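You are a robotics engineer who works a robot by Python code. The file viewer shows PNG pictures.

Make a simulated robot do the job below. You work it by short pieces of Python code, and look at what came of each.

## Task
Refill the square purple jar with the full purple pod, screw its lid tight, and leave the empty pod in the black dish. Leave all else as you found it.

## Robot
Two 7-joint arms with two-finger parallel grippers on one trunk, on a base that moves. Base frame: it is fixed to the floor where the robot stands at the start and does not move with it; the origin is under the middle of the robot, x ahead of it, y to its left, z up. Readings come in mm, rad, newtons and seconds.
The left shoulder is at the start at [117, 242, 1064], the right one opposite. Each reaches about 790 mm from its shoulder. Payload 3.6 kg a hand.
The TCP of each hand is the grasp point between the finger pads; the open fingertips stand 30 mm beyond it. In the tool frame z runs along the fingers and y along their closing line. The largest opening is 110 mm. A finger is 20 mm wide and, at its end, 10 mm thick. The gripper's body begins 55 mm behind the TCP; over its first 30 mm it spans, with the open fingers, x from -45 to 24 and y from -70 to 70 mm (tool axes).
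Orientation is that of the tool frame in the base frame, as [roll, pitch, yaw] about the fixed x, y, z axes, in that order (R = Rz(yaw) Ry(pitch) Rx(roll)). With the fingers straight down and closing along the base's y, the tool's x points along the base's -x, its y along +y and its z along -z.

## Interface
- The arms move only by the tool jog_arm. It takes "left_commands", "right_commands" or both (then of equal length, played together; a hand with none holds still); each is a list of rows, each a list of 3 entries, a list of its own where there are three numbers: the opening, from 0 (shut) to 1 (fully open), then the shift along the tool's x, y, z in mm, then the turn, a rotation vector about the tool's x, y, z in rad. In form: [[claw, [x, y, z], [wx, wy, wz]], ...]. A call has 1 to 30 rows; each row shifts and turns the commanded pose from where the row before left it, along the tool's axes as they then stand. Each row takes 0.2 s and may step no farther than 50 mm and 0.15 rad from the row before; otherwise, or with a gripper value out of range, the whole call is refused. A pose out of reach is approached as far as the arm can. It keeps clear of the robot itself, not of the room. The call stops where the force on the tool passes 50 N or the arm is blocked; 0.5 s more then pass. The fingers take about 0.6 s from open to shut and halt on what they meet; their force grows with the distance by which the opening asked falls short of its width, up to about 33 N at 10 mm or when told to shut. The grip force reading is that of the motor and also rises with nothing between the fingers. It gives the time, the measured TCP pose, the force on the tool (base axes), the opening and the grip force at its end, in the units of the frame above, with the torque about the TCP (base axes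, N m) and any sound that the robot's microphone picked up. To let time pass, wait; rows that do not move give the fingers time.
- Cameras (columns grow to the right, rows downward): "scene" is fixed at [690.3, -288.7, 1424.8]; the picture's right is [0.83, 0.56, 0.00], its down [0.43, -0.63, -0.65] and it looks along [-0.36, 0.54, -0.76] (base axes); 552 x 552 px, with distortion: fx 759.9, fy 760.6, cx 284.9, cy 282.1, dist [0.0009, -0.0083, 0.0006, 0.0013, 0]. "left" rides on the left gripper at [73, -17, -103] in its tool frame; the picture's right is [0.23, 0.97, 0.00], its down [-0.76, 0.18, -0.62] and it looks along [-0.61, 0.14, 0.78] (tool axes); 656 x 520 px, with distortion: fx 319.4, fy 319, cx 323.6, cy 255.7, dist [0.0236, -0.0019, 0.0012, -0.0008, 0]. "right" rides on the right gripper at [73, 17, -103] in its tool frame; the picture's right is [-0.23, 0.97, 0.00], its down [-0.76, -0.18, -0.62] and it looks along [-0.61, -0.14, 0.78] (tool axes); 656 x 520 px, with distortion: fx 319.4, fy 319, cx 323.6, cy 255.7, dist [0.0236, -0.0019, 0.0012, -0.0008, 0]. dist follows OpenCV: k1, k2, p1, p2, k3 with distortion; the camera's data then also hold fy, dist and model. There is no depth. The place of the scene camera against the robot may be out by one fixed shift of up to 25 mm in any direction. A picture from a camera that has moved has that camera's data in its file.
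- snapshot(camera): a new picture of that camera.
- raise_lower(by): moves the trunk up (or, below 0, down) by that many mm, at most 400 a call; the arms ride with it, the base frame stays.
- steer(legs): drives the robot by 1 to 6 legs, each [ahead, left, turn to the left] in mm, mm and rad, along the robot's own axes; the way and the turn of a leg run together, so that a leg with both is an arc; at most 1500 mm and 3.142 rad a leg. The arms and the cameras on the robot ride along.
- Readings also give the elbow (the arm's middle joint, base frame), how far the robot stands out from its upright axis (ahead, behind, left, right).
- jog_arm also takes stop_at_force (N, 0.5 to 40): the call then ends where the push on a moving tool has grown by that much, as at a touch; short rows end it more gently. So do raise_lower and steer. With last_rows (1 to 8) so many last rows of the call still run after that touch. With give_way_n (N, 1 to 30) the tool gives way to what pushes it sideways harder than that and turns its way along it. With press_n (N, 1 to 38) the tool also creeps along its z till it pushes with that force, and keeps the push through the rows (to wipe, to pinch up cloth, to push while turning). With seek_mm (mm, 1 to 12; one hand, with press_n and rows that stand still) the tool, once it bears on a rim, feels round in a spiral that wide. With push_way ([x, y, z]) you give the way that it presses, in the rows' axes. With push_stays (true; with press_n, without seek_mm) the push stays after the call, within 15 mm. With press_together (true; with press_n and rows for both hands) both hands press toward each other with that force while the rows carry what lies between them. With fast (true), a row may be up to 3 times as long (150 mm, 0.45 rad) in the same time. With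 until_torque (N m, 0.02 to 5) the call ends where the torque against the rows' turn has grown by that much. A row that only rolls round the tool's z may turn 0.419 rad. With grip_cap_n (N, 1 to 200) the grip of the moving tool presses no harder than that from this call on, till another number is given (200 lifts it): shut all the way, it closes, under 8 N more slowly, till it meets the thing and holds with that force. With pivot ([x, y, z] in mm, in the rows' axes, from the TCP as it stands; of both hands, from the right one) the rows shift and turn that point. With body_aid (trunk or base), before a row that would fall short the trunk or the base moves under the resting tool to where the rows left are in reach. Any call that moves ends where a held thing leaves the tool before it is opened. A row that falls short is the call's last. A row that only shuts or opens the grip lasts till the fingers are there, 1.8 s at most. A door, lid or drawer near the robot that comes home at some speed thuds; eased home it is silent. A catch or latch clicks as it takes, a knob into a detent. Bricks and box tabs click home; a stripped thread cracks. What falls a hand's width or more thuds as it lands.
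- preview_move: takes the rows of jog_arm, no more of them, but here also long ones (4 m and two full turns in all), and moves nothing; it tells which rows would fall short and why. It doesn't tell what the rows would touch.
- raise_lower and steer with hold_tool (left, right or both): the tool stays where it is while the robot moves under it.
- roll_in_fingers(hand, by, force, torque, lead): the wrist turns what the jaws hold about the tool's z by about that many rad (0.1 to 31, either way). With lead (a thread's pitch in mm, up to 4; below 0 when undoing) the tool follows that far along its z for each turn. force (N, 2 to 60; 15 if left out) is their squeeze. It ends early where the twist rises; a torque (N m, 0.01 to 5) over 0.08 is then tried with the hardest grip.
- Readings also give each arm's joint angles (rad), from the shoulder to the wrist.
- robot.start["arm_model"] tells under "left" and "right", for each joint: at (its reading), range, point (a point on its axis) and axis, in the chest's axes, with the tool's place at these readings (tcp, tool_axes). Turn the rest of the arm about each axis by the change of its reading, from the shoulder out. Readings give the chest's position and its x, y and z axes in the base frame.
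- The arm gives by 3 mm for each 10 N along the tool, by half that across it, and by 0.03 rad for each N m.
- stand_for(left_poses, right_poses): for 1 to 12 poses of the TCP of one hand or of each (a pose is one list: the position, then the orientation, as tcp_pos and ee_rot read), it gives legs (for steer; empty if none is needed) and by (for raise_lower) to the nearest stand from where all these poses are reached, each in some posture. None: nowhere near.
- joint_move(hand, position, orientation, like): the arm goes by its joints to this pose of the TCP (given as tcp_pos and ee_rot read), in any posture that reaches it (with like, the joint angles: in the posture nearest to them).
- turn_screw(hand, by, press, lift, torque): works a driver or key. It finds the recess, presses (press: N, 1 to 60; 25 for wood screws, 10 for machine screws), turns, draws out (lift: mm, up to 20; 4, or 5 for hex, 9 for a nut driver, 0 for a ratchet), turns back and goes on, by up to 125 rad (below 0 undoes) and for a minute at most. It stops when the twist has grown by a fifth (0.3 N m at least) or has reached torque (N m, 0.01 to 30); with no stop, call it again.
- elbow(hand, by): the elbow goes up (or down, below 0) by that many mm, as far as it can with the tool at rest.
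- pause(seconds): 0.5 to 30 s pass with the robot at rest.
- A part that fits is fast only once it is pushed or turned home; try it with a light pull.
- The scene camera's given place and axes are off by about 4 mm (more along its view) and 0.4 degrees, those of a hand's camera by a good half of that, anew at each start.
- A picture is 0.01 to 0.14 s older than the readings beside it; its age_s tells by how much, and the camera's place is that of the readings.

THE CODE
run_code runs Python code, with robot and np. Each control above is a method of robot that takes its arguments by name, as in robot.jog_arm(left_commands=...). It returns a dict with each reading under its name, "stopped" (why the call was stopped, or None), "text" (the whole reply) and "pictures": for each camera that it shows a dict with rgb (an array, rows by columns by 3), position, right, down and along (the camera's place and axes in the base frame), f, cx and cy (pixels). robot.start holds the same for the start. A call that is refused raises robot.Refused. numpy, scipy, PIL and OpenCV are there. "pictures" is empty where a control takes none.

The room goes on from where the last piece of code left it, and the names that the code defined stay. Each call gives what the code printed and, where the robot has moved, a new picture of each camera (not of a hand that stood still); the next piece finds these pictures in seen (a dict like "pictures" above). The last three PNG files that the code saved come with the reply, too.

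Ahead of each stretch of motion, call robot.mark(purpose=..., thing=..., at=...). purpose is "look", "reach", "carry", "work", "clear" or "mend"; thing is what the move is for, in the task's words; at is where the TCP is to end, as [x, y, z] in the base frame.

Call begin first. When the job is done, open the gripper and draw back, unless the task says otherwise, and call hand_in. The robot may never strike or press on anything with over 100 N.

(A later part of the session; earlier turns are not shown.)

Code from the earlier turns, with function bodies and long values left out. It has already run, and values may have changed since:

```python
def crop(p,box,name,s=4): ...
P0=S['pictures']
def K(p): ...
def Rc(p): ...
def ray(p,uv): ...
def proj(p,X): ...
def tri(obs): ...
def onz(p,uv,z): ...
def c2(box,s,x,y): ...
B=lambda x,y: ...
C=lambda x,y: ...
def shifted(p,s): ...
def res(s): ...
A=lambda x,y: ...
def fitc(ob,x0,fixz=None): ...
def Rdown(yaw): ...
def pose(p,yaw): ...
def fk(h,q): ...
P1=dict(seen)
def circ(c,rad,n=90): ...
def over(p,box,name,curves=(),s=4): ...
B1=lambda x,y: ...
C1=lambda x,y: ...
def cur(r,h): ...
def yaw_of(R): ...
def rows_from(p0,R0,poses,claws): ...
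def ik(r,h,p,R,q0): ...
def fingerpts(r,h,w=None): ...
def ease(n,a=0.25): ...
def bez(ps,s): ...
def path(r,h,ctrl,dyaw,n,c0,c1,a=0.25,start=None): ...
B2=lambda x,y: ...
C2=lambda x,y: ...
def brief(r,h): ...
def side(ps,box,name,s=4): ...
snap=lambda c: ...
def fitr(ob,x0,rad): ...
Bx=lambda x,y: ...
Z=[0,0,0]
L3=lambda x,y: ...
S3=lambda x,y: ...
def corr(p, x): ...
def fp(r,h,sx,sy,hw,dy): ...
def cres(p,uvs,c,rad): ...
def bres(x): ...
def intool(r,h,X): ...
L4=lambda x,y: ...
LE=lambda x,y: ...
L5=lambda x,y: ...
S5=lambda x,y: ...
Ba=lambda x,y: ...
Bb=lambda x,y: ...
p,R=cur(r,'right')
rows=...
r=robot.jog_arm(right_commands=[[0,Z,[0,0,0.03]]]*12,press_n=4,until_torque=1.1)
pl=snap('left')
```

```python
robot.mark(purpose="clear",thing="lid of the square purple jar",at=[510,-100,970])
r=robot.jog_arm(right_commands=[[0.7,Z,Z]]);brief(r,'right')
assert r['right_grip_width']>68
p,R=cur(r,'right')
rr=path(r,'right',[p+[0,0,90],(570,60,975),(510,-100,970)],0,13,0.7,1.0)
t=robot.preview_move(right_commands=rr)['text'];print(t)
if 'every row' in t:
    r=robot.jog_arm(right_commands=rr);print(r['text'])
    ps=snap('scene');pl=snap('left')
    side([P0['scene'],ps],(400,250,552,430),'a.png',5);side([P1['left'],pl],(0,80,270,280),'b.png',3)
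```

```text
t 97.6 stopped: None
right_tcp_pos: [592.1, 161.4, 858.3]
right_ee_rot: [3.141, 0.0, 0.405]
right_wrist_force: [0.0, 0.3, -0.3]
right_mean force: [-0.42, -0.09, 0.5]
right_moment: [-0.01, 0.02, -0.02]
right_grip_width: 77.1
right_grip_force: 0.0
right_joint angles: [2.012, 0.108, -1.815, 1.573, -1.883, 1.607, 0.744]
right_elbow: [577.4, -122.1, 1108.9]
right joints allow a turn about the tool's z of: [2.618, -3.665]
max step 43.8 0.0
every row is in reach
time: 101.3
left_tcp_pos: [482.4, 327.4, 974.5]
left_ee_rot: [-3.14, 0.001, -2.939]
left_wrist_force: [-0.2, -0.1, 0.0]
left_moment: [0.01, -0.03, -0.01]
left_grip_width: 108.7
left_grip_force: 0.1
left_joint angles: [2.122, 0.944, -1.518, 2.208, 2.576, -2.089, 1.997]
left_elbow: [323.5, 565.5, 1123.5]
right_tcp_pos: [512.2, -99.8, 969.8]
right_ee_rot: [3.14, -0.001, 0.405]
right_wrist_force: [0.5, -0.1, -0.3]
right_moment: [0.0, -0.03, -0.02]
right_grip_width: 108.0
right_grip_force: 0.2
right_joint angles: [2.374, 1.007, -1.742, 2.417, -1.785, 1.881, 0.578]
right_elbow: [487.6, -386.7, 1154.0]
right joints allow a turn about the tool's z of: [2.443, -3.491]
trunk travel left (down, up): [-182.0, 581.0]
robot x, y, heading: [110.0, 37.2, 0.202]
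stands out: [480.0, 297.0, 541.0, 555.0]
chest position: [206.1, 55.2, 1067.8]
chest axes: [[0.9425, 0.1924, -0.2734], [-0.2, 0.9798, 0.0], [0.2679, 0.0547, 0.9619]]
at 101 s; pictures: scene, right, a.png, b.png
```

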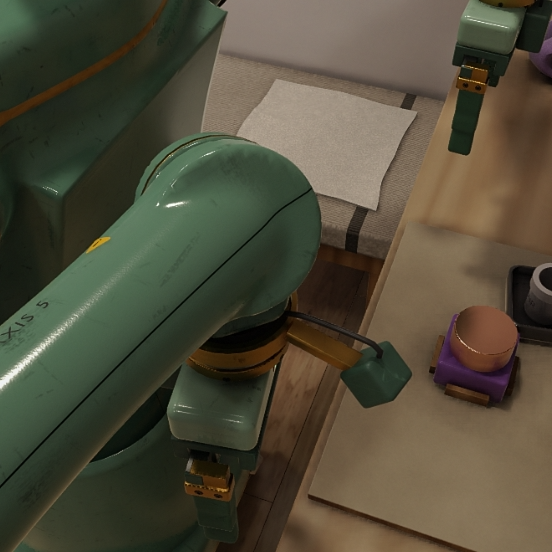

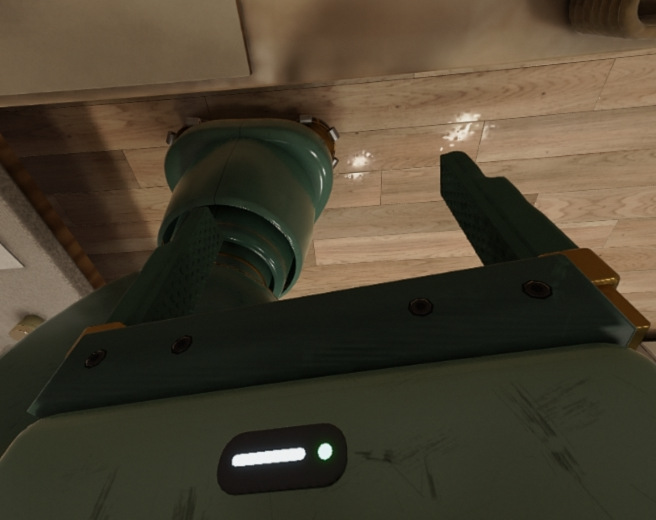

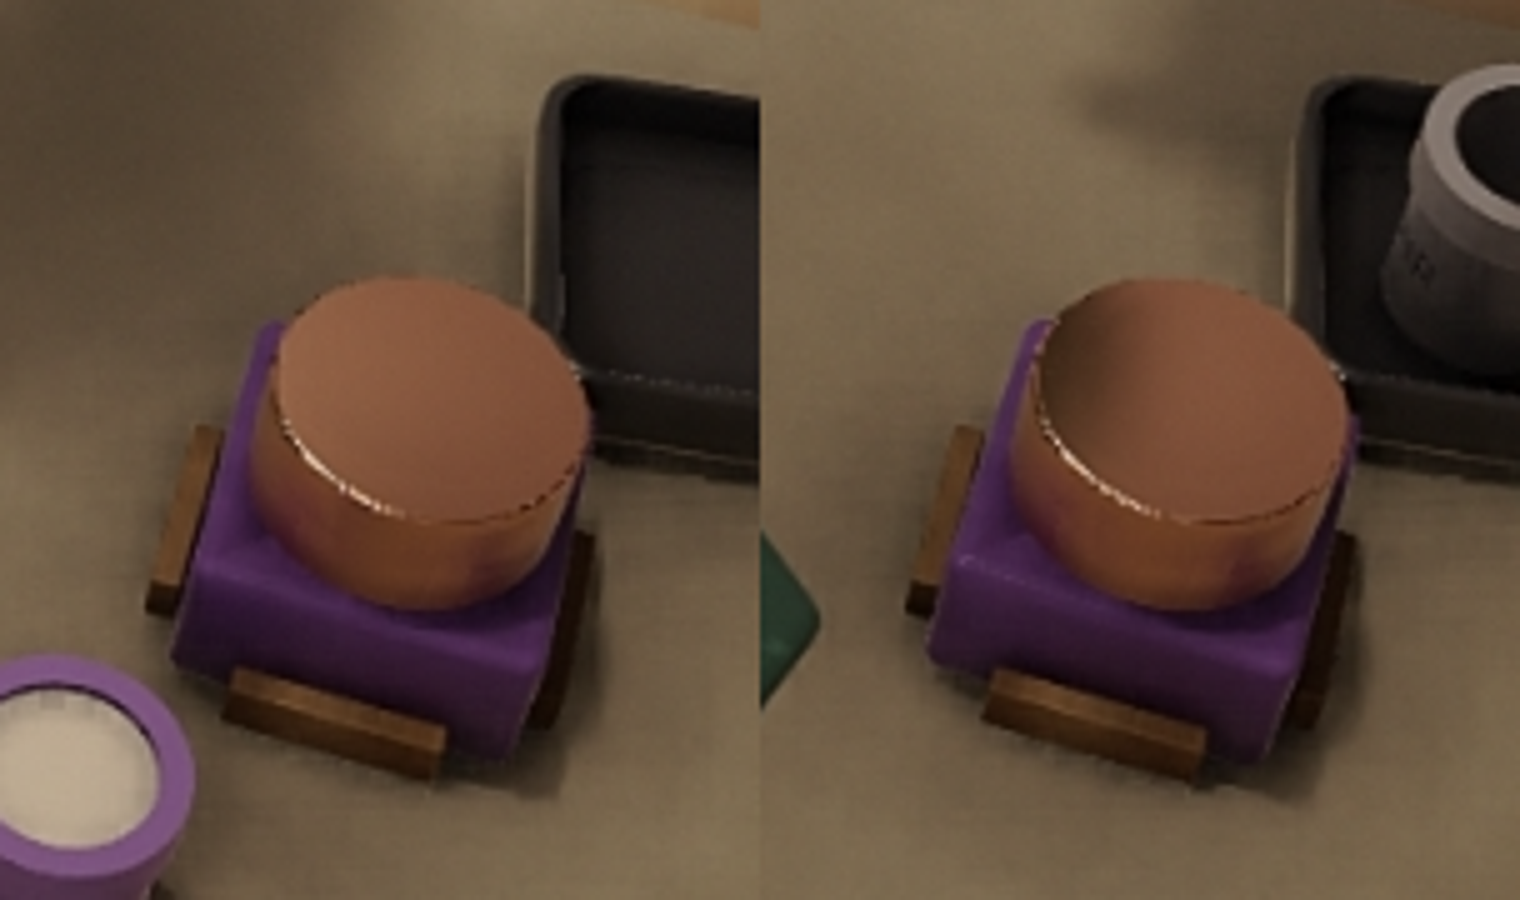

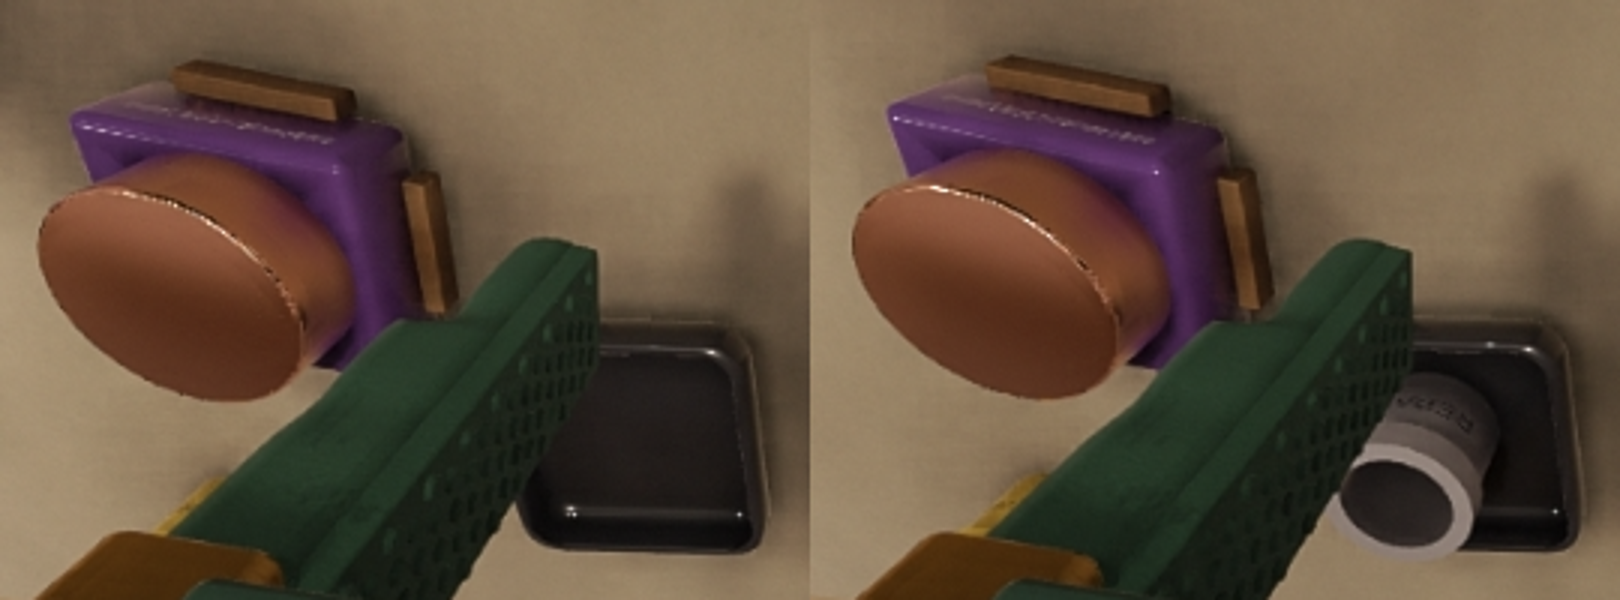

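Request:
hand_in()

```text
Handed in.
```

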